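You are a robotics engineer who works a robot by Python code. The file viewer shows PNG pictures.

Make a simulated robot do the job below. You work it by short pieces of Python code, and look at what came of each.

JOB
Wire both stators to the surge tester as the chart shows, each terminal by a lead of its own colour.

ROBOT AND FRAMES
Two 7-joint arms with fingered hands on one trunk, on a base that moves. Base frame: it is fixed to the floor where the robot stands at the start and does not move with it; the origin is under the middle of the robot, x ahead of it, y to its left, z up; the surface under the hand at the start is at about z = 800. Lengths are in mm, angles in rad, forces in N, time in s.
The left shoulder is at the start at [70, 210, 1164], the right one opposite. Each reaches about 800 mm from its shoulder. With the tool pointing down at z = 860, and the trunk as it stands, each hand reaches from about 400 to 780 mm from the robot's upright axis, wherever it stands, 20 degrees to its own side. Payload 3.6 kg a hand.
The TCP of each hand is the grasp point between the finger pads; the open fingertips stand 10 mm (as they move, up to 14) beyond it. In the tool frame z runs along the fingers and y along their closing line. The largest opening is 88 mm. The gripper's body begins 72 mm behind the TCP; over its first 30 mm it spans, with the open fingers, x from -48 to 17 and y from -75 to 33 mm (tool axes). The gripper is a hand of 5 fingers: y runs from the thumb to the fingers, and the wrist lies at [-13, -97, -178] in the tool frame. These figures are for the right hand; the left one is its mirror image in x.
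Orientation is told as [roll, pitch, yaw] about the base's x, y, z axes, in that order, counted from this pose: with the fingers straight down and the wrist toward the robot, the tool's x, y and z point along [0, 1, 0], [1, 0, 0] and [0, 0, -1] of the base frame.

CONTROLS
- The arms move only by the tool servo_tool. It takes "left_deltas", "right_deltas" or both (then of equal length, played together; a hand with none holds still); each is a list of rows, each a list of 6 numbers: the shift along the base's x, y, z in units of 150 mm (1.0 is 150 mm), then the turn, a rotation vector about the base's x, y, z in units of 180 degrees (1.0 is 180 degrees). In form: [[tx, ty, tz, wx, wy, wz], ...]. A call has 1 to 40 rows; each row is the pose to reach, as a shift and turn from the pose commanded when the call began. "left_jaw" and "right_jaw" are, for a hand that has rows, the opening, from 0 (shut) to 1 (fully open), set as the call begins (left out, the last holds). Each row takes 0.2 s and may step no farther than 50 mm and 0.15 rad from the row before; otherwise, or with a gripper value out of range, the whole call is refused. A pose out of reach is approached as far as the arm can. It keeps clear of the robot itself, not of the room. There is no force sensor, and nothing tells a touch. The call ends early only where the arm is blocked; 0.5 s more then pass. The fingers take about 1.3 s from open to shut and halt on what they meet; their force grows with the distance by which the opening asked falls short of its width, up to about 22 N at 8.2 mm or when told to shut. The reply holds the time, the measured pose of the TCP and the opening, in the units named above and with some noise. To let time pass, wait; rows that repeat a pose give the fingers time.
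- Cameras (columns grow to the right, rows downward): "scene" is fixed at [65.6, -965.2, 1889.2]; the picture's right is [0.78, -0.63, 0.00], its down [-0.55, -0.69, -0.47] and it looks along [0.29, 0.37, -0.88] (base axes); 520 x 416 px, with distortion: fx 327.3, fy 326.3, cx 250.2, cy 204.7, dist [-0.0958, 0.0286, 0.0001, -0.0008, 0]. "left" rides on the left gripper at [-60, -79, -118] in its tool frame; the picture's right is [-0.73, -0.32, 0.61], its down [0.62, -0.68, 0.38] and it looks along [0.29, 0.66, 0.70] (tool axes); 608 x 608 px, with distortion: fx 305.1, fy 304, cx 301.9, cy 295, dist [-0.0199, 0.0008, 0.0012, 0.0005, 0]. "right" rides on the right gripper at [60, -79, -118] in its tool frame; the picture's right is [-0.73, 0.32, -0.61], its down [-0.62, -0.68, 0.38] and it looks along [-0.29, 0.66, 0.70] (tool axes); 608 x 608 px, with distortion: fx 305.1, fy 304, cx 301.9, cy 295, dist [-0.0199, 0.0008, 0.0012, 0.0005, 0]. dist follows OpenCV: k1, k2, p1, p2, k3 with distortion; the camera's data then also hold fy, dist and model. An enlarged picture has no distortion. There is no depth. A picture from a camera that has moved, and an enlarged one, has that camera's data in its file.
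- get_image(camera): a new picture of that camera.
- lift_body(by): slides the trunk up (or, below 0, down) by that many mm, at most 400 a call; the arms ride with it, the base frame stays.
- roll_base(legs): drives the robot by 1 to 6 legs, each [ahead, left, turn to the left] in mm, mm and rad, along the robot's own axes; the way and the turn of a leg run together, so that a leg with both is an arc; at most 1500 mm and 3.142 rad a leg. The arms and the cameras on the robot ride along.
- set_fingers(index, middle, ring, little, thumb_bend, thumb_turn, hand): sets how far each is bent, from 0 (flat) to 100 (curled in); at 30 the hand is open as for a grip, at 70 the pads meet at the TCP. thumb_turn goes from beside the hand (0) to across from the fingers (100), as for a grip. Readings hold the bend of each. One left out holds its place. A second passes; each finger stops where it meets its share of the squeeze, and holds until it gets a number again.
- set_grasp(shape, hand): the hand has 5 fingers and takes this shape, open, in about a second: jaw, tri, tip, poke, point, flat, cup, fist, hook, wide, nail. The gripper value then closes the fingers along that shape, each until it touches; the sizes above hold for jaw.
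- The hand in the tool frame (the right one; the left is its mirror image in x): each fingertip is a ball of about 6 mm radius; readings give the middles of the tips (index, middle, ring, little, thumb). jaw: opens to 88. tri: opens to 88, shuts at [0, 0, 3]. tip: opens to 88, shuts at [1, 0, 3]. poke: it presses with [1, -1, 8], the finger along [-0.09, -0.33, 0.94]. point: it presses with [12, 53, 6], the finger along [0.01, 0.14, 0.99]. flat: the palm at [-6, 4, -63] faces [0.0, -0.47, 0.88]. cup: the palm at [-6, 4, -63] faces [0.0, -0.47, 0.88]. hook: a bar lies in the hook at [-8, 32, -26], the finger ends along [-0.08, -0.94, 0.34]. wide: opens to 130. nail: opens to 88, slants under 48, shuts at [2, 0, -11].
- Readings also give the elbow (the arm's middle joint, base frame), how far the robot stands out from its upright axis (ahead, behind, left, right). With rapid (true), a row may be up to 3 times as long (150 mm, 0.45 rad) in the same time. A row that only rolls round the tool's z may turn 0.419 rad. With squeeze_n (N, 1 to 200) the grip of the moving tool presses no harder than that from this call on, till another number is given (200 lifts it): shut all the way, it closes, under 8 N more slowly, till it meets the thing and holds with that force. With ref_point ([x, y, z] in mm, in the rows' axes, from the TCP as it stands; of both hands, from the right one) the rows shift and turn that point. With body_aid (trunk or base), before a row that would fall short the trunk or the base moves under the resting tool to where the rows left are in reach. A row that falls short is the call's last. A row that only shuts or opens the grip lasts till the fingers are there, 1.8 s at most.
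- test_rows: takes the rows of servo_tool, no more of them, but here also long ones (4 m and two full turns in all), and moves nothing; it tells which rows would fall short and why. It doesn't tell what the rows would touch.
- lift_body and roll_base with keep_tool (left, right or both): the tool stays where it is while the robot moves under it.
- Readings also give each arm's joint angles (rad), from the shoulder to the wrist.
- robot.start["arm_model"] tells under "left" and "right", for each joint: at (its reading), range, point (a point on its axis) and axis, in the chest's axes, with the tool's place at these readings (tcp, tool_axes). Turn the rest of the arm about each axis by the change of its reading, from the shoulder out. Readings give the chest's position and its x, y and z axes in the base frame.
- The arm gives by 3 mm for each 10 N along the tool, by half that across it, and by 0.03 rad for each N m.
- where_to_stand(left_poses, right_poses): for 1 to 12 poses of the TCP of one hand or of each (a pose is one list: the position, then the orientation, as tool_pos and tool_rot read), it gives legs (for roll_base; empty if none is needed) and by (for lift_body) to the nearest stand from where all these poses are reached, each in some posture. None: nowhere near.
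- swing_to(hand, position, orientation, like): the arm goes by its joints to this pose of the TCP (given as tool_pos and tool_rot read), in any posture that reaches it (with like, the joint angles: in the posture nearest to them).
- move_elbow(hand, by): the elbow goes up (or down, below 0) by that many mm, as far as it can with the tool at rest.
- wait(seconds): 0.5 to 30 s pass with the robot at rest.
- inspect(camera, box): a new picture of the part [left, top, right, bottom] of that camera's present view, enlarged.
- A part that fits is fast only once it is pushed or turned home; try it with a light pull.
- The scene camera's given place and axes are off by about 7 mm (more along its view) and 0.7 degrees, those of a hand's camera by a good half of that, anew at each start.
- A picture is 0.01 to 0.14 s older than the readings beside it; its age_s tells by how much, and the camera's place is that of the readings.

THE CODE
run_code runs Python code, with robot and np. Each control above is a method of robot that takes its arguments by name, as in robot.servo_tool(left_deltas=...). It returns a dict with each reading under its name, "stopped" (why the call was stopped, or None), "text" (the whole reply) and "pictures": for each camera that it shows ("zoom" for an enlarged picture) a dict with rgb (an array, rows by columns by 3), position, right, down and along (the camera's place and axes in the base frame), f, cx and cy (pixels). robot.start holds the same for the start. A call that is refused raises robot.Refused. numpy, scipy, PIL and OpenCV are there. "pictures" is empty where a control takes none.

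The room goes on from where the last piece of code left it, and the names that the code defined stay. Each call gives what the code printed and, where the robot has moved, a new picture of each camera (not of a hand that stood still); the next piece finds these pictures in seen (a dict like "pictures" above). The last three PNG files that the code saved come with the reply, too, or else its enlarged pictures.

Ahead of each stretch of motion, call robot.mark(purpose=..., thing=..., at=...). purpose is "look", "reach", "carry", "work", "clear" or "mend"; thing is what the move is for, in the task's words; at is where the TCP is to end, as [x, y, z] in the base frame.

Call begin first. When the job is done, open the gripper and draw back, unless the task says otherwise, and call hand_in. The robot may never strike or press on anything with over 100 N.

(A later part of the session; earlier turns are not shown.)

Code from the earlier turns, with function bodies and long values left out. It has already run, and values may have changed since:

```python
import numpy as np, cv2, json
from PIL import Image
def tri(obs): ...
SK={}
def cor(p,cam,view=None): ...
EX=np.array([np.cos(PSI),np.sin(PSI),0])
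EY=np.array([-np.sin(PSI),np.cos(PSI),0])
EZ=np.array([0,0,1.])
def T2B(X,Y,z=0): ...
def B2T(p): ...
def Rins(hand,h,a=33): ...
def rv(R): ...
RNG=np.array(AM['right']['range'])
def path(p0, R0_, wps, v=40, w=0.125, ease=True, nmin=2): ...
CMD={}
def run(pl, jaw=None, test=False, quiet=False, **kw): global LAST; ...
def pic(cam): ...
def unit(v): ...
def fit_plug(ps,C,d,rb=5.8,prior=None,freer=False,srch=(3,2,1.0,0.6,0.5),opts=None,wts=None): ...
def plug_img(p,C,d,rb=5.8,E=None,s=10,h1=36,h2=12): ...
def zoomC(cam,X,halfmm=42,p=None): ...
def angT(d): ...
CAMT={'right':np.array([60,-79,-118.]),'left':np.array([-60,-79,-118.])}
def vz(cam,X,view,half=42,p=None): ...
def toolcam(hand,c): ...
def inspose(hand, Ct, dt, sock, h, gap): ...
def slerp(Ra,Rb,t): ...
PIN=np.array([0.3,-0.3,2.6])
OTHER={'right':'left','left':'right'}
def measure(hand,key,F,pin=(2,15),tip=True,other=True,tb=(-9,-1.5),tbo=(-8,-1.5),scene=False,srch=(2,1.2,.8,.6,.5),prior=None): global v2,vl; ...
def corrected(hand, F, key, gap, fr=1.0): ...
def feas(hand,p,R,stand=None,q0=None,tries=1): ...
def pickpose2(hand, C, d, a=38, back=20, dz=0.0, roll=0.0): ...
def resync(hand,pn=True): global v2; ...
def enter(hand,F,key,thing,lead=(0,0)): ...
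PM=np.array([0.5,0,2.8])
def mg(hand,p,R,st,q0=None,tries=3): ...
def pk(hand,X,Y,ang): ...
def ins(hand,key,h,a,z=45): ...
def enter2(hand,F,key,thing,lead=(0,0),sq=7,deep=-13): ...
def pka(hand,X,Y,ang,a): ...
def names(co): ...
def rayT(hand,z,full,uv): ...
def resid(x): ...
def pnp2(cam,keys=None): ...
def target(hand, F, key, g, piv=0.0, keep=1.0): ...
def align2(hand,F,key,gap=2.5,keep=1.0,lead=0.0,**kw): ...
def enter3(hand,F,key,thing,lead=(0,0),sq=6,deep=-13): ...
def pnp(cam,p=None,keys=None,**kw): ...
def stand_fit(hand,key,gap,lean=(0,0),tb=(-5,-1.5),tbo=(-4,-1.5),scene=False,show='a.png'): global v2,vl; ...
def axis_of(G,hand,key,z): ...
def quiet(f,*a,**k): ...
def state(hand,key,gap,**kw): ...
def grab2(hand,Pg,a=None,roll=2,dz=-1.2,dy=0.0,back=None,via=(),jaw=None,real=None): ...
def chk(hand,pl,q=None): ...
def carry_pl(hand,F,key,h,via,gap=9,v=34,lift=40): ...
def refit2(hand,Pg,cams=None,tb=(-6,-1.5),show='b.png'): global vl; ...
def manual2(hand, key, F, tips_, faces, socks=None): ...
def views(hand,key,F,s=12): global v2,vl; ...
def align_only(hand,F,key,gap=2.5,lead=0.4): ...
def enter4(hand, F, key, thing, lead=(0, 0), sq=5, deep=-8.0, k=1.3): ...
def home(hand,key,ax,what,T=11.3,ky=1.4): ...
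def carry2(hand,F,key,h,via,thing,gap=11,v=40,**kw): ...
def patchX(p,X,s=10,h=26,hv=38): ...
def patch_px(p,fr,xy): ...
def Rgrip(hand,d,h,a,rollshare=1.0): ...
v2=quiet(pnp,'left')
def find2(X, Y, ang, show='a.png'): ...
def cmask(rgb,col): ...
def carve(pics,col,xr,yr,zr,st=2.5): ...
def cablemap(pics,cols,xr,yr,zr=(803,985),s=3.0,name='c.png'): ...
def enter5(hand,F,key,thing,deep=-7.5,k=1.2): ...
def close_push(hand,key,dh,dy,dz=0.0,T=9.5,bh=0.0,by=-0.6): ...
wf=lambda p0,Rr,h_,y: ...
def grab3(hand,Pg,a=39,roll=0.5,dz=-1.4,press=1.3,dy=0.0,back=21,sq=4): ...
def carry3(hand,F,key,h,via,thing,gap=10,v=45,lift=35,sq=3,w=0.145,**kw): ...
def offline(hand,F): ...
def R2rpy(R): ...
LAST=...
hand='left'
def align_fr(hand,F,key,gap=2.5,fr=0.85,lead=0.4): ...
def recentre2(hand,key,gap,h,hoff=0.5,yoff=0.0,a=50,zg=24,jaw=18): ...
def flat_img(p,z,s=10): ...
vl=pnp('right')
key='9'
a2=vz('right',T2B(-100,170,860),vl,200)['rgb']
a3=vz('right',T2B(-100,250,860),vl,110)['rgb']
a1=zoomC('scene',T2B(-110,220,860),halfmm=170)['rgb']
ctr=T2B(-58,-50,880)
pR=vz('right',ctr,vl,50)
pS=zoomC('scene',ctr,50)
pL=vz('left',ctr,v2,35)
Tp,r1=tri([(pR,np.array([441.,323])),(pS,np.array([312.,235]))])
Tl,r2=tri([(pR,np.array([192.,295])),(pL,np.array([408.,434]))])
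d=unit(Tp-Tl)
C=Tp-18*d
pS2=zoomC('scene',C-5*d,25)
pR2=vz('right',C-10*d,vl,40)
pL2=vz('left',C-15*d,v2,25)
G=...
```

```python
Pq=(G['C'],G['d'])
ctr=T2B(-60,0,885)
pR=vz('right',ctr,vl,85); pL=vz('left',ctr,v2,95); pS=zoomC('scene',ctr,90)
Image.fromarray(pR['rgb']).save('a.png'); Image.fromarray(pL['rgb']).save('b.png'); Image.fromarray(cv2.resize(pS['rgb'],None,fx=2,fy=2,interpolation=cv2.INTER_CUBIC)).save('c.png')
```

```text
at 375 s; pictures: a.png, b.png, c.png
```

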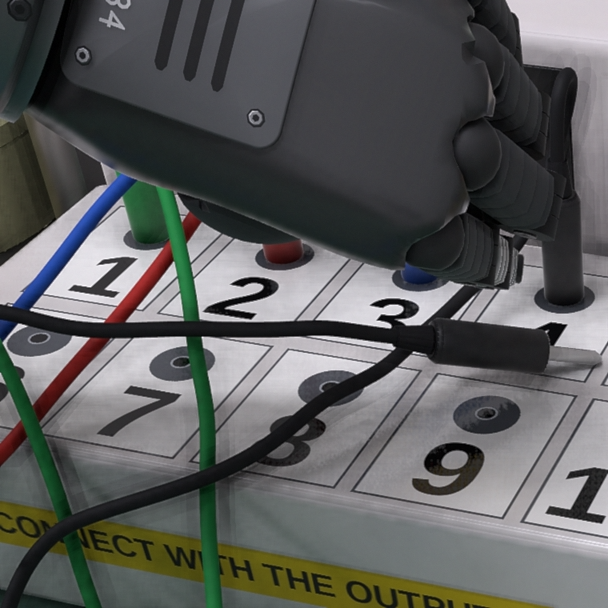

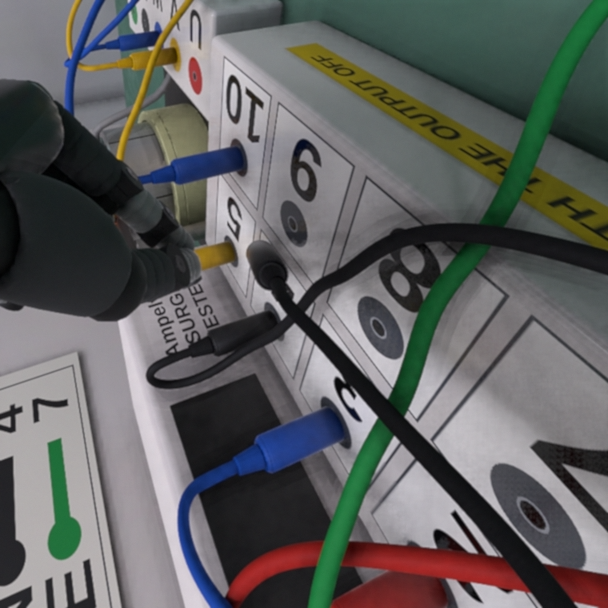

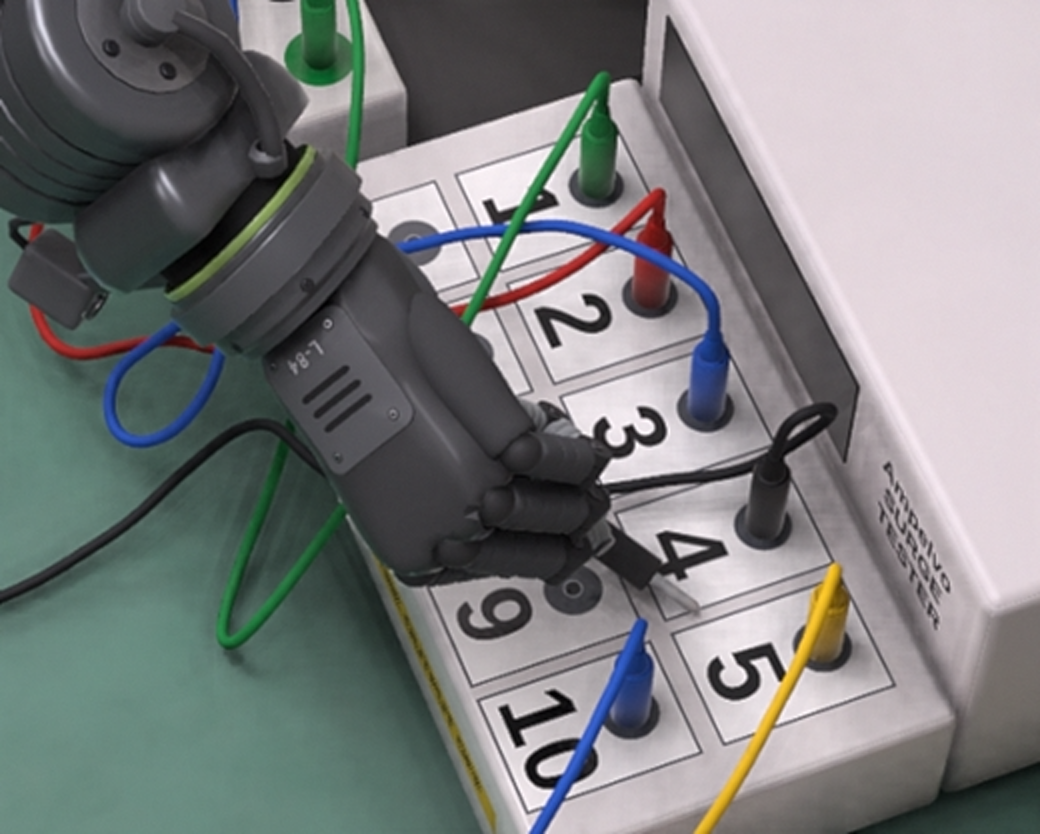

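```python
def poly3(pa,A,pb,B):
    B=np.array(B,float); Bd=np.vstack([np.linspace(B[i],B[i+1],60) for i in range(len(B)-1)]); out=[]
    for a in A:
        best=min(((lambda X,r:(sum(r),tuple(X)))(*tri([(pa,np.array(a,float)),(pb,b)])) for b in Bd[::2]))
        out.append(np.array(best[1])); print('  ',B2T(out[-1]).round(1),round(best[0],2))
    return np.array(out)
print('black4'); B4=poly3(pL,[(200,376),(240,353),(280,328),(315,292),(350,270),(400,238),(480,233),(590,258)],pR,[(560,130),(545,200),(520,245),(470,293),(400,352),(330,397),(250,455),(180,488),(60,528),(10,590)])
print('black4 by scene'); _=poly3(pL,[(200,376),(240,353),(280,328)],pS,np.array([(830,415),(800,445),(760,467),(700,478),(610,487)])/2)
print('black2'); B2=poly3(pL,[(295,312),(330,350),(400,425),(480,510),(560,600)],pR,[(400,337),(330,327),(200,329),(100,329),(0,315)])
for a in (39,46):
  for roll in (0,-10,10):
    pG,RG=pickpose2(hand,*Pq,a=a,back=19,roll=roll); print(a,roll,B2T(pG),feas(hand,pG,RG)[:3],'cam',B2T(pG+RG@CAMT[hand]).round(), [round(np.degrees(np.linalg.norm(rv(Rins(hand,h,a)@RG.T)))) for h in (-30,-10,10)], round(np.degrees(np.linalg.norm(rv(CMD[hand][1]@RG.T)))))
```

```text
black4
   [ 16.3 -44.5 900. ] 0.1
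   [  1.2 -40.7 882.7] 0.13
   [-28.9 -29.9 873.4] 0.04
   [-62.3 -20.  871.4] 0.07
   [-82.7 -11.2 870.1] 0.3
   [-102.    -3.1  867.7] 0.2
   [-114.3    9.3  863.9] 0.15
   [-119.2   22.9  858.4] 0.2
black4 by scene
   [ 17.5 -45.  899.8] 0.13
   [  2.7 -41.4 882.3] 0.07
   [-29.3 -29.6 873.7] 0.08
black2
   [-131.3   21.3  916.3] 0.0
   [-82.9   6.6 889.7] 0.01
   [  0.4   6.  839.2] 0.0
   [-94.   40.6 890.2] 0.29
   [-79.7  52.3 880. ] 0.52
39 0 [-51.23 -42.12 876.77] (array([ 1.41, -0.33, -1.84,  0.61,  0.91, -1.31,  2.2 ]), np.float64(1.5107979645029103e-13), np.float64(0.07108790286870903)) cam [-104. -103. 1008.] [162, 146, 130] 145
39 -10 [-51.48 -42.32 876.79] (array([ 1.3 , -0.34, -1.67,  0.64,  0.53, -1.4 ,  2.14]), np.float64(1.8998490726812534e-13), np.float64(0.010526228368012758)) cam [-124. -112.  993.] [154, 138, 122] 138
39 10 [-51.   -41.91 876.69] (array([ 1.44, -0.31, -1.84,  0.57,  1.11, -1.26,  2.18]), np.float64(1.8687018554167113e-13), np.float64(0.08734255193809881)) cam [ -83.  -91. 1019.] [170, 154, 138] 153
46 0 [-51.4  -41.9  876.61] (array([ 1.38, -0.22, -1.77,  0.83,  0.74, -1.32,  2.37]), np.float64(1.3696055383732955e-13), np.float64(0.09062087286237586)) cam [-114.  -90. 1009.] [162, 146, 130] 147
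46 -10 [-51.62 -42.08 876.63] (array([ 1.04, -0.27, -1.17,  0.84, -0.07, -1.41,  2.04]), np.float64(11.101184466807274), np.float64(0.0)) cam [-134.  -98.  994.] [154, 138, 122] 139
46 10 [-51.2  -41.71 876.54] (array([ 1.45, -0.21, -1.86,  0.8 ,  1.01, -1.23,  2.4 ]), np.float64(1.4405482756777714e-13), np.float64(0.18526011799948527)) cam [ -93.  -79. 1020.] [170, 154, 138] 155
at 375 s; pictures: none, as the robot has not moved
```

```python
print(PIN,PM,CAMT[hand],RNG.T)
pG,RG=pickpose2(hand,*Pq,a=43,back=20,roll=5); p0,Rr=CMD[hand]
up=-RG[:,2]*0.3+EZ*0.75
wps=[(p0+22*EZ-8*EX,slerp(Rr,RG,0.12)),(T2B(-72,-42,945),slerp(Rr,RG,0.55)),(pG+42*up,RG)]
pl=path(p0,Rr,wps,36,0.145); mm,q=chk(hand,pl+[(pG,RG)]); print(len(pl),mm,q)
for p,R in pl: print(B2T(p).round(),'cam',B2T(p+R@CAMT[hand]).round(),'wrist',B2T(p+R@np.array([13,-97,-178])).round(),'PIP',B2T(p+R@np.array([0,38,-38])).round(),'thumb',B2T(p+R@np.array([0,-40,-45])).round(),'little',B2T(p+R@np.array([42,30,-40])).round())
run({hand:pl+[(pG,RG)]},test=True)
```

```text
[ 0.3 -0.3  2.6] [0.5 0.  2.8] [ -60.  -79. -118.] [[-1.15 -0.4  -2.57  0.03 -2.86 -1.41 -3.  ]
 [ 2.97  2.57  2.57  2.51  2.86  1.41  3.  ]]
20 [0.55 0.55 0.54 0.53 0.46 0.4  0.35 0.31 0.27 0.25 0.23 0.22 0.2  0.19 0.18 0.18 0.17 0.17 0.16 0.16 0.14] [ 1.48 -0.26 -1.95  0.75  1.06 -1.24  2.35]
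[-67. -52. 916.] cam [-185.   42.  947.] wrist [-179.   63. 1041.] PIP [-100.  -86.  943.] thumb [-96.  -8. 945.] little [-73. -80. 975.]
[-71. -53. 928.] cam [-198.   31.  958.] wrist [-190.   59. 1049.] PIP [-99. -87. 958.] thumb [-104.   -9.  954.] little [-71. -76. 988.]
[-73. -52. 933.] cam [-206.   19.  964.] wrist [-198.   55. 1053.] PIP [-95. -87. 967.] thumb [-109.  -11.  958.] little [-67. -71. 995.]
[-73. -51. 936.] cam [-212.    7.  968.] wrist [-204.   51. 1054.] PIP [-90. -85. 974.] thumb [-112.  -12.  960.] little [-63. -64. 999.]
[-73. -49. 938.] cam [-217.   -4.  974.] wrist [-209.   46. 1056.] PIP [-84. -82. 979.] thumb [-115.  -13.  962.] little [ -59.  -56. 1002.]
[-74. -47. 941.] cam [-219.  -16.  980.] wrist [-214.   41. 1058.] PIP [-79. -79. 984.] thumb [-118.  -14.  963.] little [ -55.  -48. 1003.]
[-74. -46. 942.] cam [-220.  -28.  987.] wrist [-218.   35. 1060.] PIP [-73. -74. 988.] thumb [-121.  -16.  965.] little [ -53.  -40. 1004.]
[-73. -44. 944.] cam [-219.  -39.  995.] wrist [-220.   29. 1063.] PIP [-68. -69. 991.] thumb [-123.  -18.  967.] little [ -51.  -31. 1003.]
[-73. -43. 944.] cam [-216.  -50. 1003.] wrist [-222.   23. 1066.] PIP [-63. -63. 993.] thumb [-124.  -21.  968.] little [ -49.  -23. 1002.]
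[-72. -42. 945.] cam [-211.  -60. 1011.] wrist [-222.   16. 1069.] PIP [-58. -57. 994.] thumb [-124.  -24.  970.] little [ -49.  -16. 1000.]
[-72. -42. 945.] cam [-204.  -69. 1019.] wrist [-222.    9. 1072.] PIP [-53. -51. 995.] thumb [-124.  -28.  971.] little [-49.  -9. 996.]
[-71. -42. 944.] cam [-196.  -78. 1027.] wrist [-219.    2. 1076.] PIP [-49. -45. 993.] thumb [-123.  -31.  972.] little [-49.  -2. 992.]
[-69. -41. 943.] cam [-185.  -84. 1034.] wrist [-216.   -4. 1078.] PIP [-45. -38. 991.] thumb [-121.  -34.  972.] little [-50.   4. 986.]
[-67. -40. 940.] cam [-174.  -89. 1041.] wrist [-211.  -10. 1081.] PIP [-42. -32. 987.] thumb [-118.  -37.  972.] little [-52.   9. 980.]
[-65. -40. 938.] cam [-161.  -92. 1046.] wrist [-205.  -15. 1082.] PIP [-39. -25. 982.] thumb [-115.  -40.  972.] little [-53.  14. 972.]
[-63. -39. 934.] cam [-147.  -93. 1051.] wrist [-198.  -19. 1084.] PIP [-36. -18. 976.] thumb [-110.  -42.  970.] little [-56.  18. 964.]
[-60. -38. 930.] cam [-133.  -92. 1055.] wrist [-190.  -21. 1085.] PIP [-34. -11. 968.] thumb [-105.  -44.  969.] little [-58.  22. 955.]
[-57. -37. 925.] cam [-118.  -89. 1057.] wrist [-182.  -23. 1085.] PIP [-33.  -5. 960.] thumb [-100.  -45.  967.] little [-61.  24. 946.]
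[-55. -37. 922.] cam [-107.  -86. 1058.] wrist [-175.  -24. 1085.] PIP [-32.  -1. 954.] thumb [-96. -45. 965.] little [-63.  25. 940.]
[-54. -37. 920.] cam [-103.  -85. 1058.] wrist [-172.  -24. 1085.] PIP [-32.   1. 951.] thumb [-94. -45. 964.] little [-64.  26. 937.]
21 rows: every row is in reach
at 375 s; pictures: scene
```

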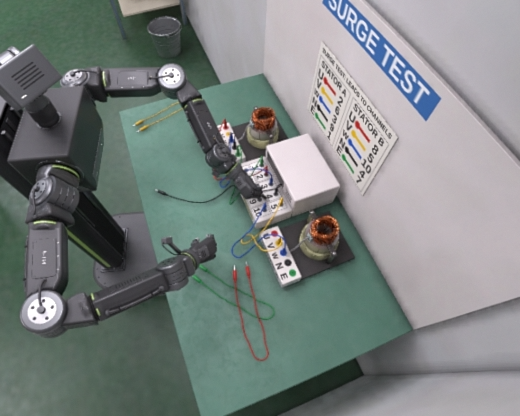

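```python
robot.mark(purpose='mend',thing='slipped black plug on the tester panel',at=pG.round().tolist())
run({hand:pl},jaw={hand:19/88},squeeze_n=8)
resync(hand); vl=pnp('right')
ps=[vz(hand,Pq[0]-4*Pq[1],v2,40),vz('right',Pq[0]-10*Pq[1],vl,40)]
G=fit_plug(ps,*Pq,rb=5.9,opts=[dict(tb=(-6,-1.5),tip=False),dict(tip=True)],srch=(2,1.5,1.0,.7,.5))
print(B2T(G['C']),angT(G['d']),np.degrees(np.arcsin(G['d'][2])),G['info'])
Image.fromarray(np.vstack([plug_img(q,G['C'],G['d'],5.9,E,h1=45,h2=18) for q,E in zip(ps,G['E'])])).save('a.png')
```

```text
left t=379.9 T [-50.45 -38.24 916.6 ] err(T) [ 3.82 -1.67 -3.35] rot err mrad [-3.98 -7.43 -0.87] w 19.8 q [ 1.44 -0.17 -1.63  0.89  0.8  -1.42  2.28] elb [-266.  252. 1117.] 
left497 ['4', '5', '9', '10'] mean off [-0.72 -1.04  0.  ]
  pnp shift T [-0.43  0.88  1.45] rot [ 1.16 -1.29 -0.29] res 0.03
left498 ['4', '5', '9', '10'] mean off [0.01 0.   0.  ]
  pnp shift T [-0.09  0.09  0.06] rot [-0.49 -0.28 -0.05] res 0.03
right499 ['AU', 'AV', 'AE', '2', '7', '8', '3', '4', '9', '5', '10'] mean off [0.73 0.6  0.  ]
  pnp shift T [-0.07  0.22 -0.29] rot [-0.02  0.51 -1.5 ] res 0.07
[-39.69 -57.47 868.09] 306.66198231325114 -18.37037890058737 [{'b': (10, 10, -0.14), 'p': (26, 28, -0.0), 'f': (6, 8, -0.02)}, {'b': (52, 56, -0.0), 'p': (22, 28, -0.04), 'f': (5, 8, 0.14), 't': (3, 3, 0.24)}]
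at 380 s; pictures: scene, left, a.png
```

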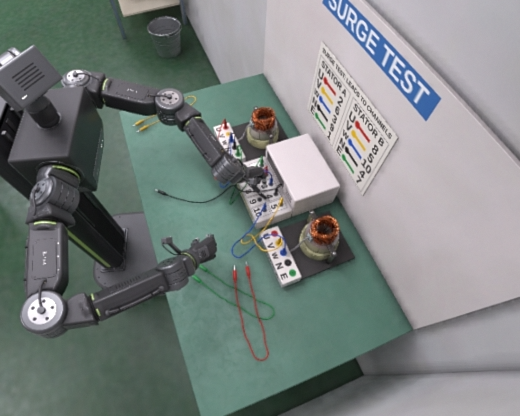

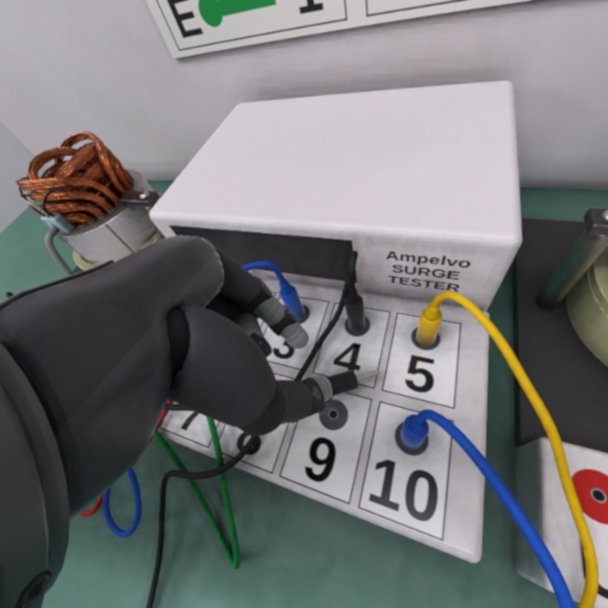

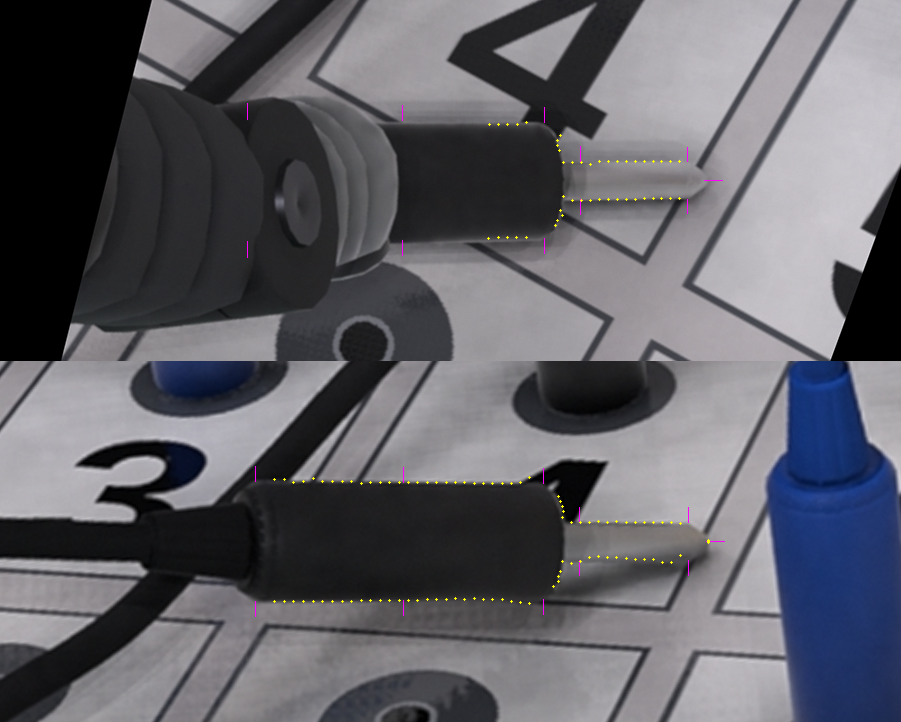

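```python
Pq=(G['C'],G['d'])
pG,RG=pickpose2(hand,*Pq,a=43,back=21,roll=5,dz=-1.2); p0,Rr=CMD[hand]
pl=path(p0,Rr,[(pG+14*up,RG)],v=22,w=0.12,ease=False)+[(pG+5*up,RG),(pG,RG)]
run({hand:pl})
def twoview(hand,Pq,tb=(-10,-1.5),tbo=(-9,-1.5),show='a.png',srch=(2,1.5,1.2,.8,.6)):
    global v2,vl
    v2=pnp(hand); p=pic(hand); pt,Rt=toolcam(hand,cor(p,hand,v2)); vl=pnp(OTHER[hand])
    ps=[vz(hand,Pq[0]-6*Pq[1],v2,40),vz(OTHER[hand],Pq[0]-8*Pq[1],vl,35)]
    G=fit_plug(ps,*Pq,rb=5.9,opts=[dict(tb=tb,tip=False),dict(tb=tbo,tip=False)],srch=srch)
    print(B2T(G['C']),round(angT(G['d']),1),round(np.degrees(np.arcsin(G['d'][2])),1),G['info'])
    G.update(Ct=Rt.T@(G['C']-pt),dt=Rt.T@G['d'],pt=pt,Rt=Rt); print('in hand',G['Ct'],G['dt'],'y at pinch %.1f'%(G['Ct']-20*G['dt'])[1],LAST[hand+'_fingertips'][0],LAST[hand+'_fingertips'][4]); offline(hand,G)
    Image.fromarray(np.vstack([plug_img(q,G['C'],G['d'],5.9,E,h1=45,h2=18) for q,E in zip(ps,G['E'])])).save(show); return G
G=twoview(hand,Pq)
```

```text
left t=381.2 T [-50.09 -37.39 874.4 ] err(T) [ 1.96  2.73 -1.32] rot err mrad [-0.09  2.31  5.48] w 19.8 q [ 1.37 -0.19 -1.68  0.83  0.77 -1.34  2.3 ] elb [-272.  248. 1097.] 
left500 ['3', '4', '5', '10'] mean off [-1.33 -1.07  0.  ]
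  pnp shift T [0.64 1.35 0.1 ] rot [-0.39 -1.36  1.15] res 0.03
left501 ['3', '4', '5', '10'] mean off [ 0.   -0.01  0.  ]
  pnp shift T [-0.05  0.18  0.03] rot [-0.98 -0.17 -0.17] res 0.03
right502 ['AU', 'AV', 'AE', '7', '8', '4', '9', '5', '10'] mean off [0.68 0.62 0.  ]
  pnp shift T [-0.08  0.18 -0.31] rot [ 0.08  0.49 -1.54] res 0.07
[-40.59 -57.18 868.6 ] 309.3 -20.4 [{'b': (18, 18, 0.02), 'p': (26, 28, 0.02), 'f': (5, 8, -0.01)}, {'b': (11, 16, -0.05), 'p': (22, 28, -0.02), 'f': (8, 8, 0.05)}]
in hand [-15.9   -1.24  14.56] [-0.71  0.04  0.7 ] y at pinch -2.1 [0.0, 15.2, 3.4] [-0.4, -15.7, 2.1]
  grip 19.2 behind the face, off the line -2.7
at 381 s; pictures: scene, left, a.png
```

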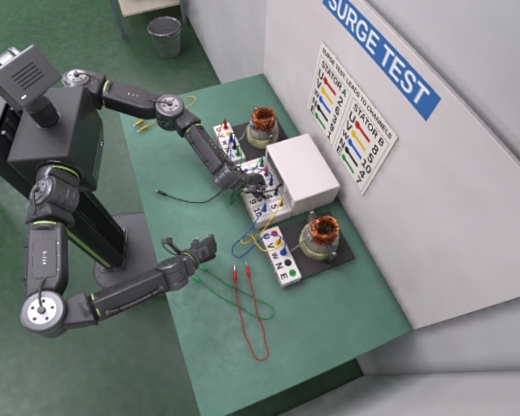

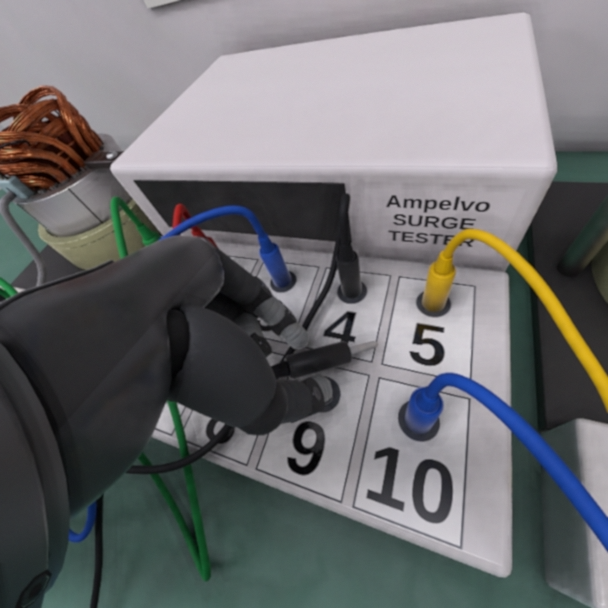

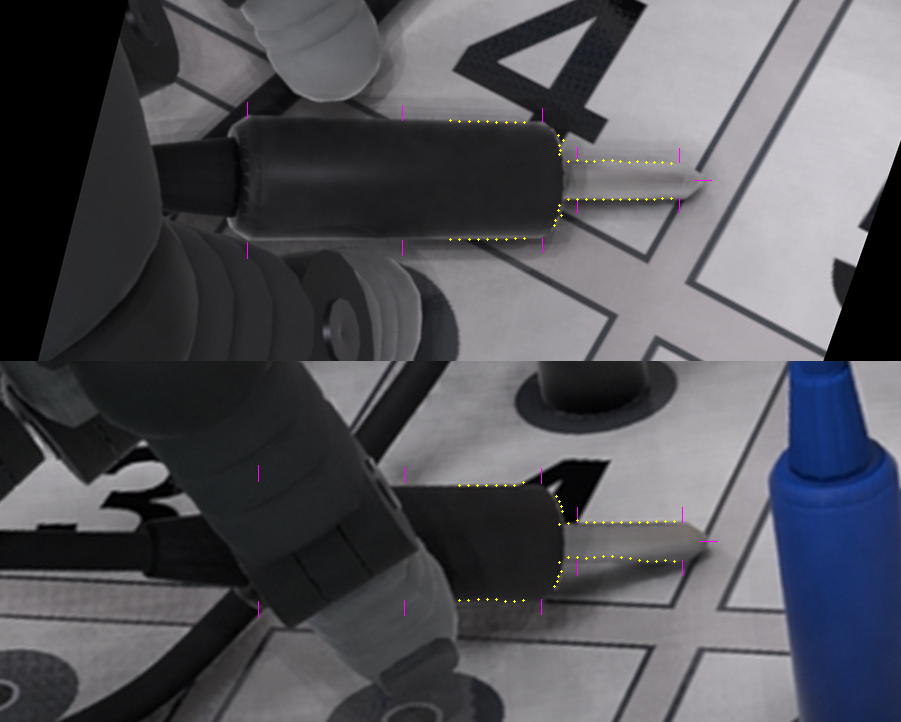

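```python
p0,Rr=CMD[hand]; u=unit(EZ-G['d']*(G['d']@EZ))
pc=p0+1.1*u-1.6*Rr[:,1]-0.5*G['d']
run({hand:[(pc,Rr)]*2},jaw={hand:0},squeeze_n=4)
F=twoview(hand,(G['C'],G['d']))
```

```text
left t=382.3 T [-53.25 -40.3  877.3 ] err(T) [0.11 0.74 0.24] rot err mrad [-0.09  2.31  5.48] w 10.2 q [ 1.37 -0.19 -1.68  0.83  0.77 -1.35  2.3 ] elb [-271.  248. 1097.] 
left503 ['3', '4', '5', '10'] mean off [0.1  0.35 0.  ]
  pnp shift T [ 0.4  -0.03 -0.67] rot [-1.17  0.05 -0.26] res 0.02
right504 ['AU', 'AV', 'AE', '7', '8', '4', '9', '5', '10'] mean off [0.77 0.64 0.  ]
  pnp shift T [-0.15  0.22 -0.39] rot [-0.02  0.31 -1.57] res 0.08
[-43.33 -58.51 869.11] 306.5 -22.2 [{'b': (18, 18, 0.05), 'p': (25, 28, 0.0), 'f': (8, 8, -0.04)}, {'b': (10, 16, -0.11), 'p': (20, 28, 0.03), 'f': (7, 8, 0.13)}]
in hand [-14.89  -2.29  15.64] [-0.69  0.    0.73] y at pinch -2.3 [-1.4, 8.2, 4.2] [0.8, -12.9, 2.3]
  grip 19.2 behind the face, off the line -1.9
at 382 s; pictures: scene, left, a.png
```

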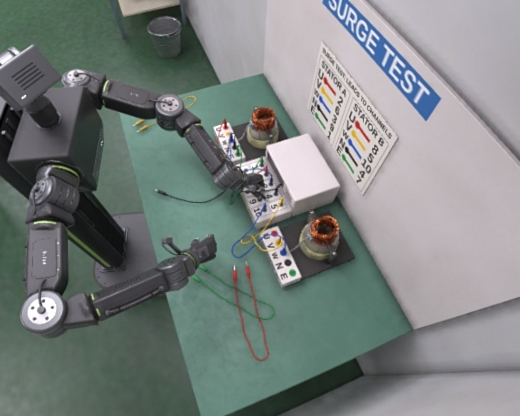

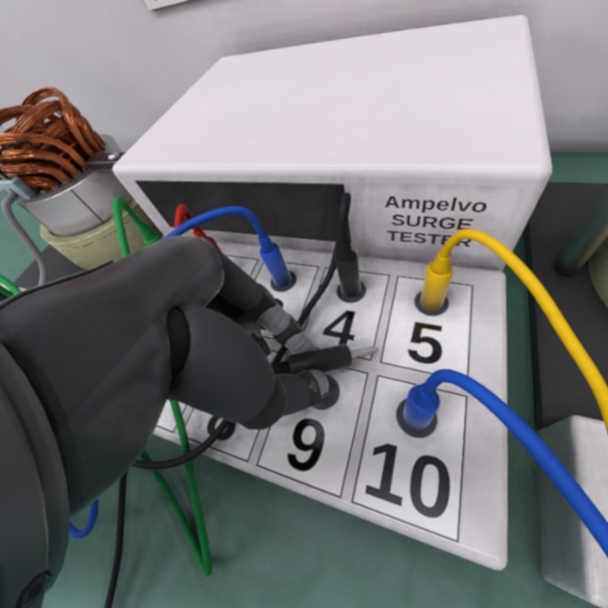

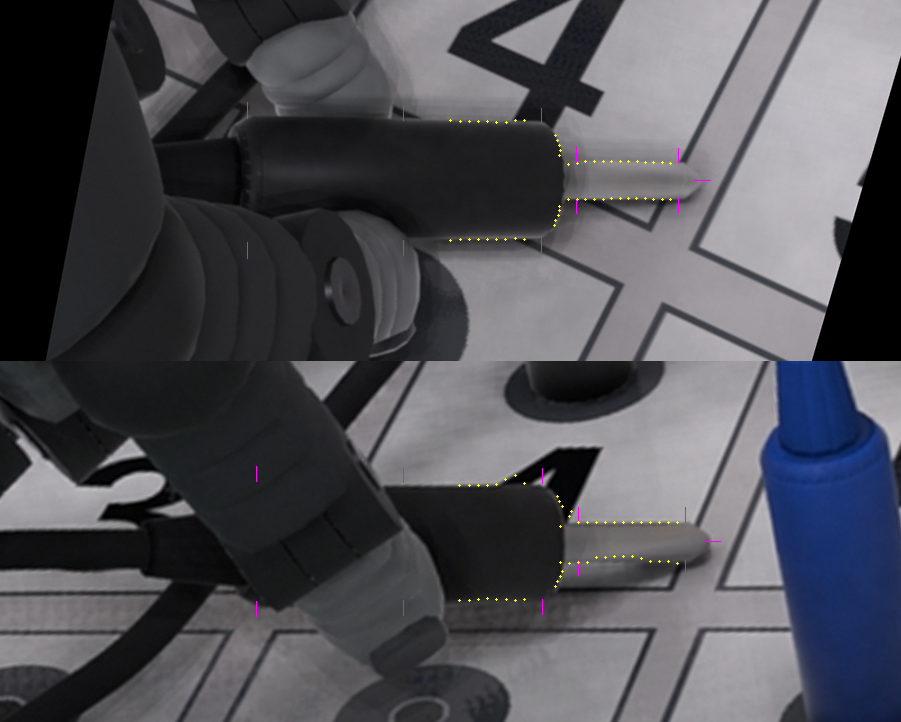

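```python
p0,Rr=CMD[hand]; pH,RH=inspose(hand,F['Ct'],F['dt'],SK['9'],-4,11)
print(B2T(pH),np.degrees(np.linalg.norm(rv(RH@Rr.T))))
wps=[(p0+22*EZ+3*EY,slerp(Rr,RH,0.06)),(T2B(-62,-34,922),slerp(Rr,RH,0.35)),(T2B(-67,-40,922),slerp(Rr,RH,0.75)),(pH,RH)]
pl=path(p0,Rr,wps,30,0.147); mm,q=chk(hand,pl); print(len(pl),mm,q)
for p,R in pl[::2]: print(B2T(p).round(),'tip',B2T(p+R@(F['Ct']+18*F['dt'])).round(),'tail',B2T(p+R@(F['Ct']-42*F['dt'])).round(),'cam',B2T(p+R@CAMT[hand]).round(),'little',B2T(p+R@np.array([42,30,-40])).round())
print(run({hand:pl},test=True))
```

```text
[-62.35 -51.58 911.51] 143.42062014875705
19 [0.18 0.19 0.2  0.21 0.22 0.24 0.25 0.27 0.3  0.33 0.36 0.41 0.46 0.51 0.52 0.53 0.52 0.52 0.52] [ 1.35  0.12 -1.61  1.26  0.67 -0.7  -0.09]
[-53. -39. 889.] tip [-35. -71. 874.] tail [-66. -25. 898.] cam [-109.  -88. 1025.] little [-59.  23. 908.]
[-55. -36. 910.] tip [-43. -69. 891.] tail [-65. -20. 919.] cam [-134.  -87. 1032.] little [-49.  23. 937.]
[-59. -34. 920.] tip [-53. -66. 897.] tail [-66. -18. 930.] cam [-159.  -81. 1027.] little [-43.  18. 956.]
[-62. -34. 922.] tip [-61. -64. 896.] tail [-67. -19. 935.] cam [-181.  -70. 1014.] little [-39.   7. 967.]
[-65. -35. 922.] tip [-67. -61. 892.] tail [-67. -21. 937.] cam [-197.  -55.  999.] little [-37.  -7. 974.]
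[-66. -37. 922.] tip [-71. -57. 888.] tail [-67. -25. 938.] cam [-207.  -35.  985.] little [-39. -23. 980.]
[-67. -39. 922.] tip [-72. -53. 885.] tail [-66. -30. 940.] cam [-209.  -12.  975.] little [-43. -40. 983.]
[-66. -42. 921.] tip [-71. -49. 882.] tail [-65. -35. 940.] cam [-204.   10.  967.] little [-49. -56. 982.]
[-64. -48. 915.] tip [-66. -49. 875.] tail [-63. -44. 935.] cam [-190.   28.  959.] little [-57. -74. 975.]
[-62. -52. 912.] tip [-62. -49. 872.] tail [-62. -49. 932.] cam [-181.   36.  956.] little [-61. -82. 969.]
19 rows: every row is in reach
True
at 382 s; pictures: scene
```

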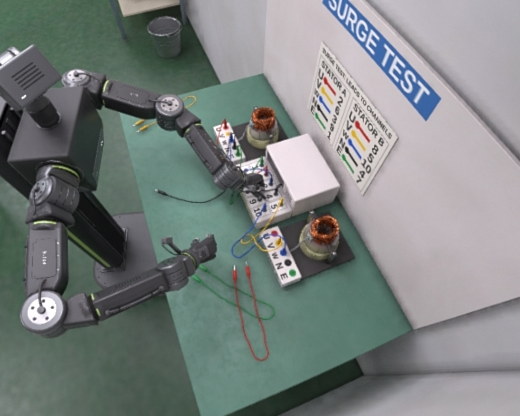

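```python
robot.mark(purpose='carry',thing='black plug from stator A terminal N to channel 9',at=pH.round().tolist())
run({hand:pl}); print(LAST[hand+'_fingertips'][0],LAST[hand+'_fingertips'][4])
F1=measure(hand,key,F,srch=(3.5,2.5,1.8,1.2,.8,.6,.5)); offline(hand,F1)
```

```text
left t=386.7 T [-61.89 -50.02 911.4 ] err(T) [ 0.46  1.56 -0.11] rot err mrad [-5.47  3.41  1.59] w 6.4 q [ 1.66  0.06 -2.07  1.29  0.73 -0.49  0.36] elb [-234.  317. 1168.] 
[-0.7, 7.6, 3.1] [-1.0, -12.7, 3.1]
left505 ['9', '10', '8', '3', '7', 'BU'] mean off [ 1.29 -0.65  0.  ]
  pnp shift T [-1.22 -0.14 -0.02] rot [0.54 0.59 1.05] res 0.06
left506 ['9', '10', '8', '3', '7', 'BU'] mean off [ 0.02 -0.01  0.  ]
  pnp shift T [0.01 0.04 0.05] rot [ 0.14  0.19 -0.35] res 0.05
right507 ['9', '8', '10', '4', '5', '7', 'AU', 'AE'] mean off [0.74 0.51 0.  ]
  pnp shift T [-0.13  0.35 -0.2 ] rot [-0.22  0.6  -1.67] res 0.03
in hand [-16.68  -0.47  16.14] a 39.9 skew 1.4 [{'b': (14, 16, 0.04), 'p': (25, 28, 0.0), 'f': (7, 8, 0.02), 't': (0, 3, 0.44)}, {'b': (14, 14, 0.03), 'p': (28, 28, 0.0), 'f': (7, 8, -0.04), 't': (0, 3, 0.94)}]
TIP-SOCKET X -3.37 Y -0.41 z 9.01 | lean X -6.8 Y -1.0 deg | face gap 26.88
  grip 21.0 behind the face, off the line -0.4
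at 388 s; pictures: scene, left, a.png
```

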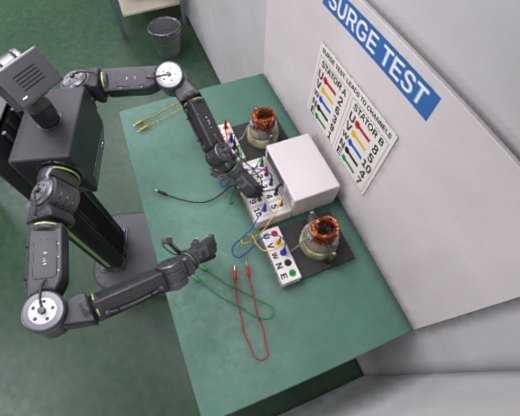

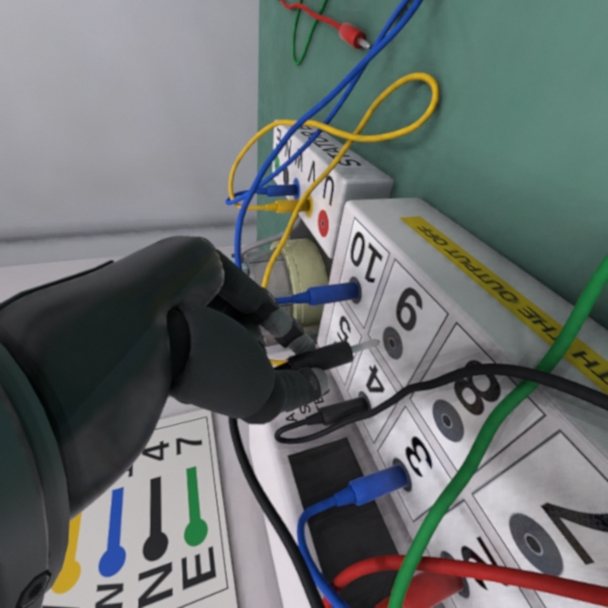

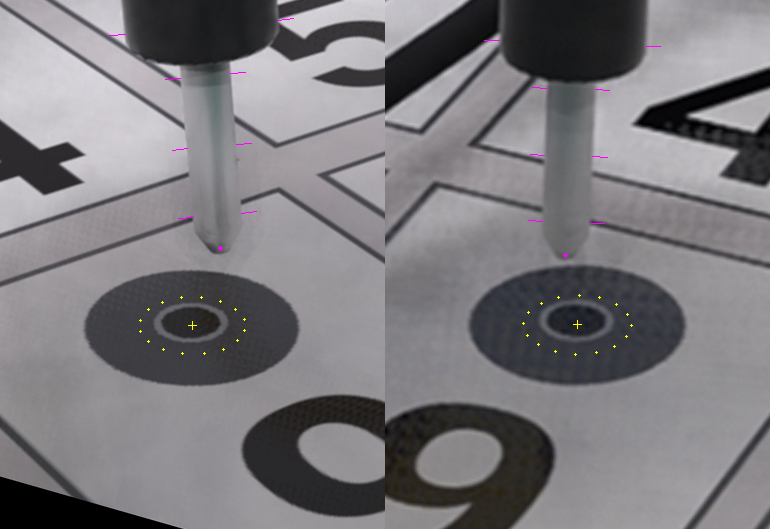

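```python
robot.mark(purpose='work',thing='black plug into channel 9',at=corrected(hand,F1,key,-18)[0].round().tolist())
align_fr(hand,F1,key,gap=3)
F2=measure(hand,key,F1); offline(hand,F2)
```

```text
left t=389.0 T [-62.07 -49.45 904.9 ] err(T) [ 0.63  2.27 -0.69] rot err mrad [-2.04  8.39  2.43] w 3.4 q [ 1.61  0.06 -2.04  1.32  0.54 -0.58  0.42] elb [-235.  318. 1155.] 
left508 ['9', '10', '8', '3', '7', '2', 'BU', 'BV'] mean off [2.43 0.81 0.  ]
  pnp shift T [-1.94 -2.16  0.39] rot [0.87 2.74 2.84] res 0.08
left509 ['9', '10', '8', '3', '7', '2', 'BU', 'BV'] mean off [ 0.   -0.03  0.  ]
  pnp shift T [-0.01 -0.04  0.07] rot [0.17 0.3  0.18] res 0.04
right510 ['9', '8', '10', '4', '5', '7', 'AU'] mean off [0.68 0.5  0.  ]
  pnp shift T [-0.08  0.31 -0.13] rot [-0.25  0.67 -1.66] res 0.02
in hand [-16.67  -0.6   16.23] a 39.8 skew 1.0 [{'b': (16, 16, -0.03), 'p': (26, 28, 0.0), 'f': (8, 8, 0.01), 't': (0, 3, 0.97)}, {'b': (12, 14, -0.04), 'p': (23, 26, -0.0), 'f': (8, 8, -0.02), 't': (0, 3, 0.44)}]
TIP-SOCKET X 0.02 Y 0.42 z 3.10 | lean X -1.4 Y 0.3 deg | face gap 21.09
  grip 21.0 behind the face, off the line -0.3
at 389 s; pictures: scene, left, a.png
```

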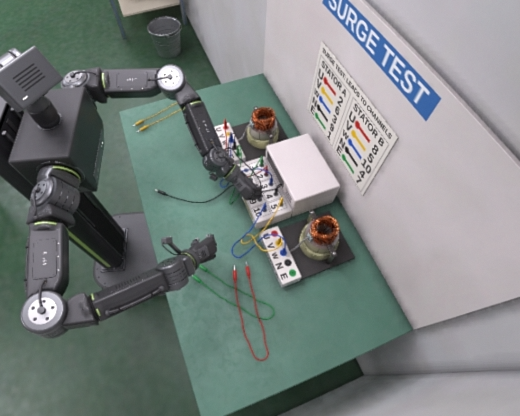

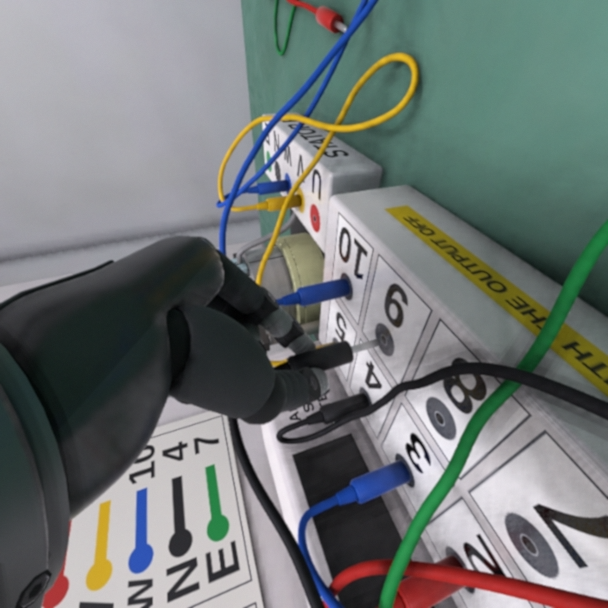

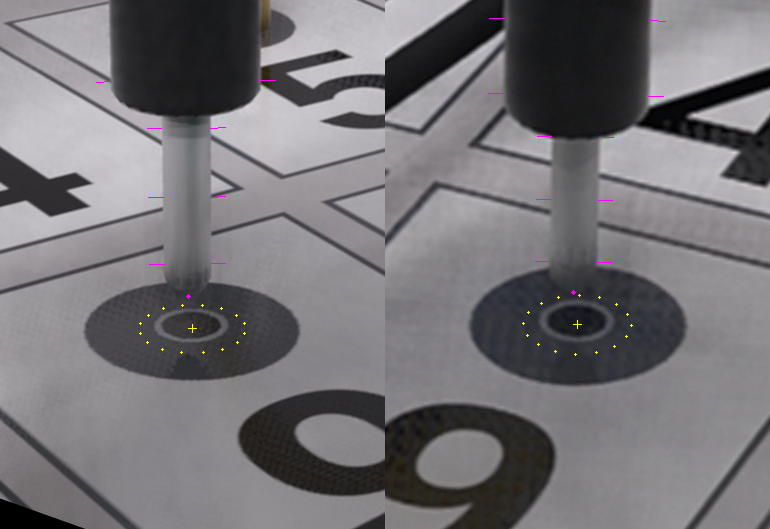

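```python
quiet(enter5,hand,F2,key,'black plug into channel 9',k=1.2)
m,ax,gap=state(hand,key,12)
```

```text
left t=390.0 T [-64.07 -50.1  895.1 ] err(T) [-0.33  1.95  0.13] rot err mrad [1.29 3.61 0.8 ] w 6.3 q [ 1.57  0.06 -2.03  1.32  0.46 -0.6   0.45] elb [-235.  317. 1142.] 
left511 ['9', '10', '8', '3', '7', 'BU', 'BV'] mean off [ 3.01 -1.71  0.  ]
  pnp shift T [-1.32 -1.01 -0.75] rot [-0.51  2.36  2.01] res 0.05
left512 ['9', '10', '8', '3', '7', 'BU', 'BV'] mean off [ 0.02 -0.05  0.  ]
  pnp shift T [-0.04 -0.03  0.07] rot [0.16 0.28 0.25] res 0.05
pinch rel socket h -0.8 y 0.7 z 32.3 gap [4.75 5.05 5.35 5.3  5.   4.65] [-1.6, 7.8, 3.6] [0.8, -13.1, 2.3]
left513 ['9', '10', '8', '3', '7', 'BU', 'BV'] mean off [ 3.01 -1.71  0.  ]
  pnp shift T [-1.33 -1.02 -0.74] rot [-0.5   2.37  2.03] res 0.05
left514 ['9', '10', '8', '3', '7', 'BU', 'BV'] mean off [ 0.02 -0.05  0.  ]
  pnp shift T [-0.04 -0.02  0.06] rot [0.13 0.26 0.2 ] res 0.05
right515 ['9', '8', '10', '5', '7', '6', 'AU', 'AV'] mean off [0.82 0.66 0.  ]
  pnp shift T [-0.16  0.31 -0.3 ] rot [-0.22  0.52 -1.68] res 0.02
gap 12.8, top leans h -1.4 y -1.3 deg [{'b': (20, 20, 0.01), 'p': (14, 16, -0.02), 'f': (8, 8, 0.01)}, {'b': (14, 17, -0.06), 'p': (10, 14, -0.08), 'f': (7, 8, -0.03)}]
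axis at the pinch h -0.9 y -0.9
right516 ['9', '8', '10', '5', '7', '6', 'AU', 'AV'] mean off [0.82 0.66 0.  ]
  pnp shift T [-0.18  0.31 -0.31] rot [-0.23  0.48 -1.69] res 0.02
at 390 s; pictures: scene, left, a.png
```

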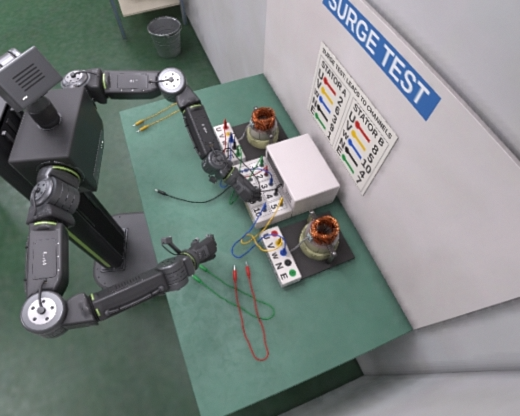

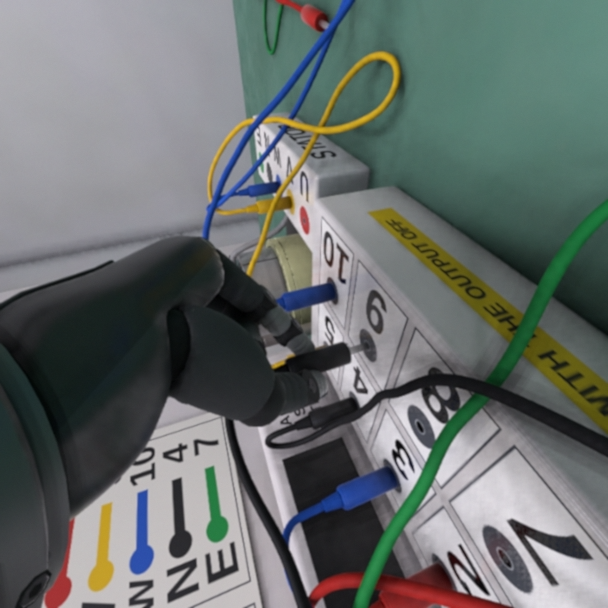

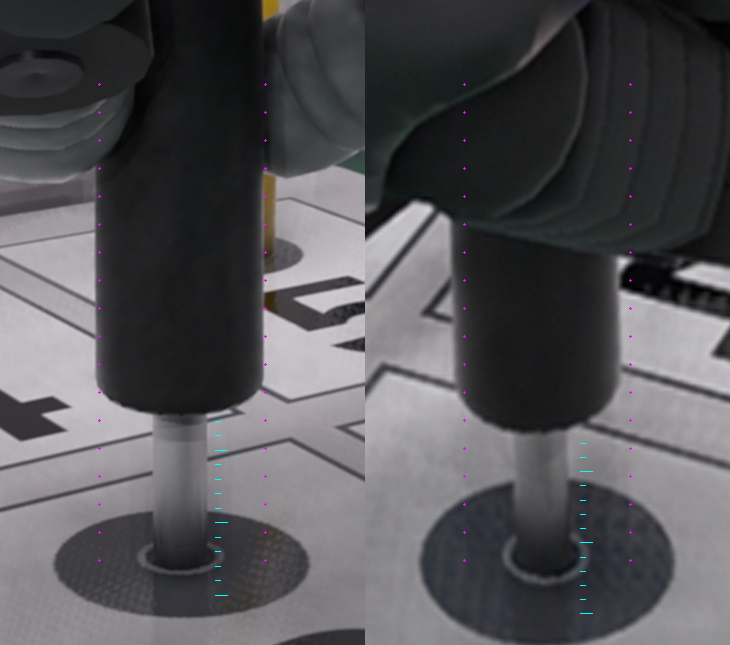

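```python
m,ax,gap=close_push(hand,key,0.7,-0.3,0,T=10.5,bh=0.3,by=-0.6)
```

```text
left t=391.6 T [-62.48 -49.48 887.6 ] err(T) [0.2  1.73 3.13] rot err mrad [-1.49  4.72 -0.2 ] w 5.8 q [ 1.55  0.06 -2.03  1.3   0.43 -0.59  0.45] elb [-233.  319. 1136.] 
pinch rel socket h 0.7 y 0.1 z 24.3 gap [5.35 5.35 5.35 5.75 5.8  5.95] [-0.8, 6.8, 2.8] [0.4, -10.6, 2.1]
gap 5.6, top leans h 0.2 y -2.0 deg [{'b': (16, 16, 0.02), 'f': (8, 8, 0.01)}, {'b': (13, 14, -0.05), 'f': (5, 8, -0.17)}]
axis at the pinch h 0.1 y -1.1
at 392 s; pictures: scene, left, a.png
```

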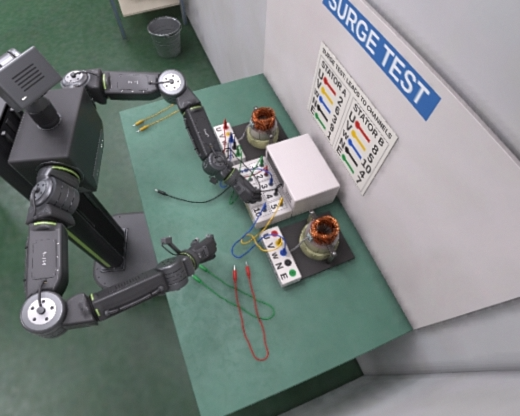

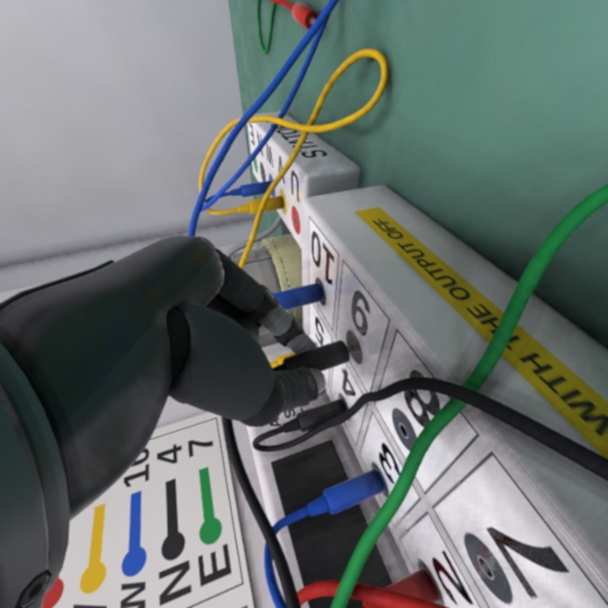

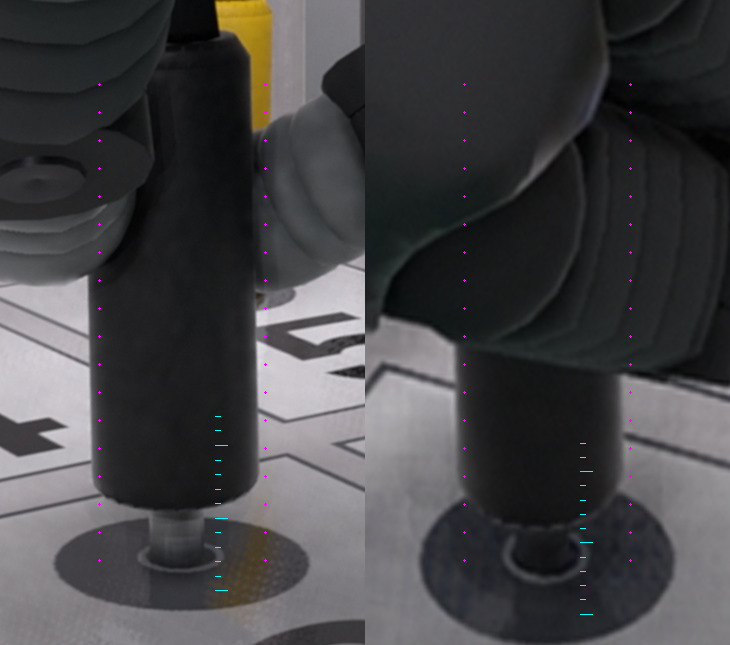

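```python
m,ax,gap=home(hand,key,ax*0.8,'black plug in channel 9',T=11.0,ky=1.0); print(m,gap)
```

```text
left t=392.5 T [-63.53 -50.13 881.  ] err(T) [-0.77  0.95  7.53] rot err mrad [-3.9   1.38  0.72] w 4.8 q [ 1.52  0.05 -2.02  1.28  0.41 -0.59  0.46] elb [-236.  317. 1128.] 
pinch rel socket h 0.2 y 0.8 z 17.0 gap [ 0.15  0.15 -0.    0.05  0.15  0.15] [-1.6, 6.5, 3.2] [2.0, -10.9, 1.8]
gap 0.2, top leans h -0.9 y -0.8 deg [{'b': (12, 12, -0.02), 'f': (8, 8, 0.02)}, {'b': (2, 9, -0.29), 'f': (7, 7, -0.02)}]
axis at the pinch h -0.3 y -0.3
left t=393.8 T [-62.07 -49.77 882.4 ] err(T) [ 0.75  2.32 -1.07] rot err mrad [-0.57  4.35  2.8 ] w 6.7 q [ 1.54  0.05 -2.02  1.29  0.43 -0.59  0.45] elb [-236.  319. 1132.] 
pinch rel socket h 1.1 y 0.9 z 19.6 gap [ 0.05  0.1  -0.    0.15  0.2   0.3 ] [-0.9, 8.2, 4.2] [0.6, -11.7, 1.9]
[ 0.66 -1.26 19.55] 0.20540496748765236
at 394 s; pictures: scene, left, a.png, c.png
```

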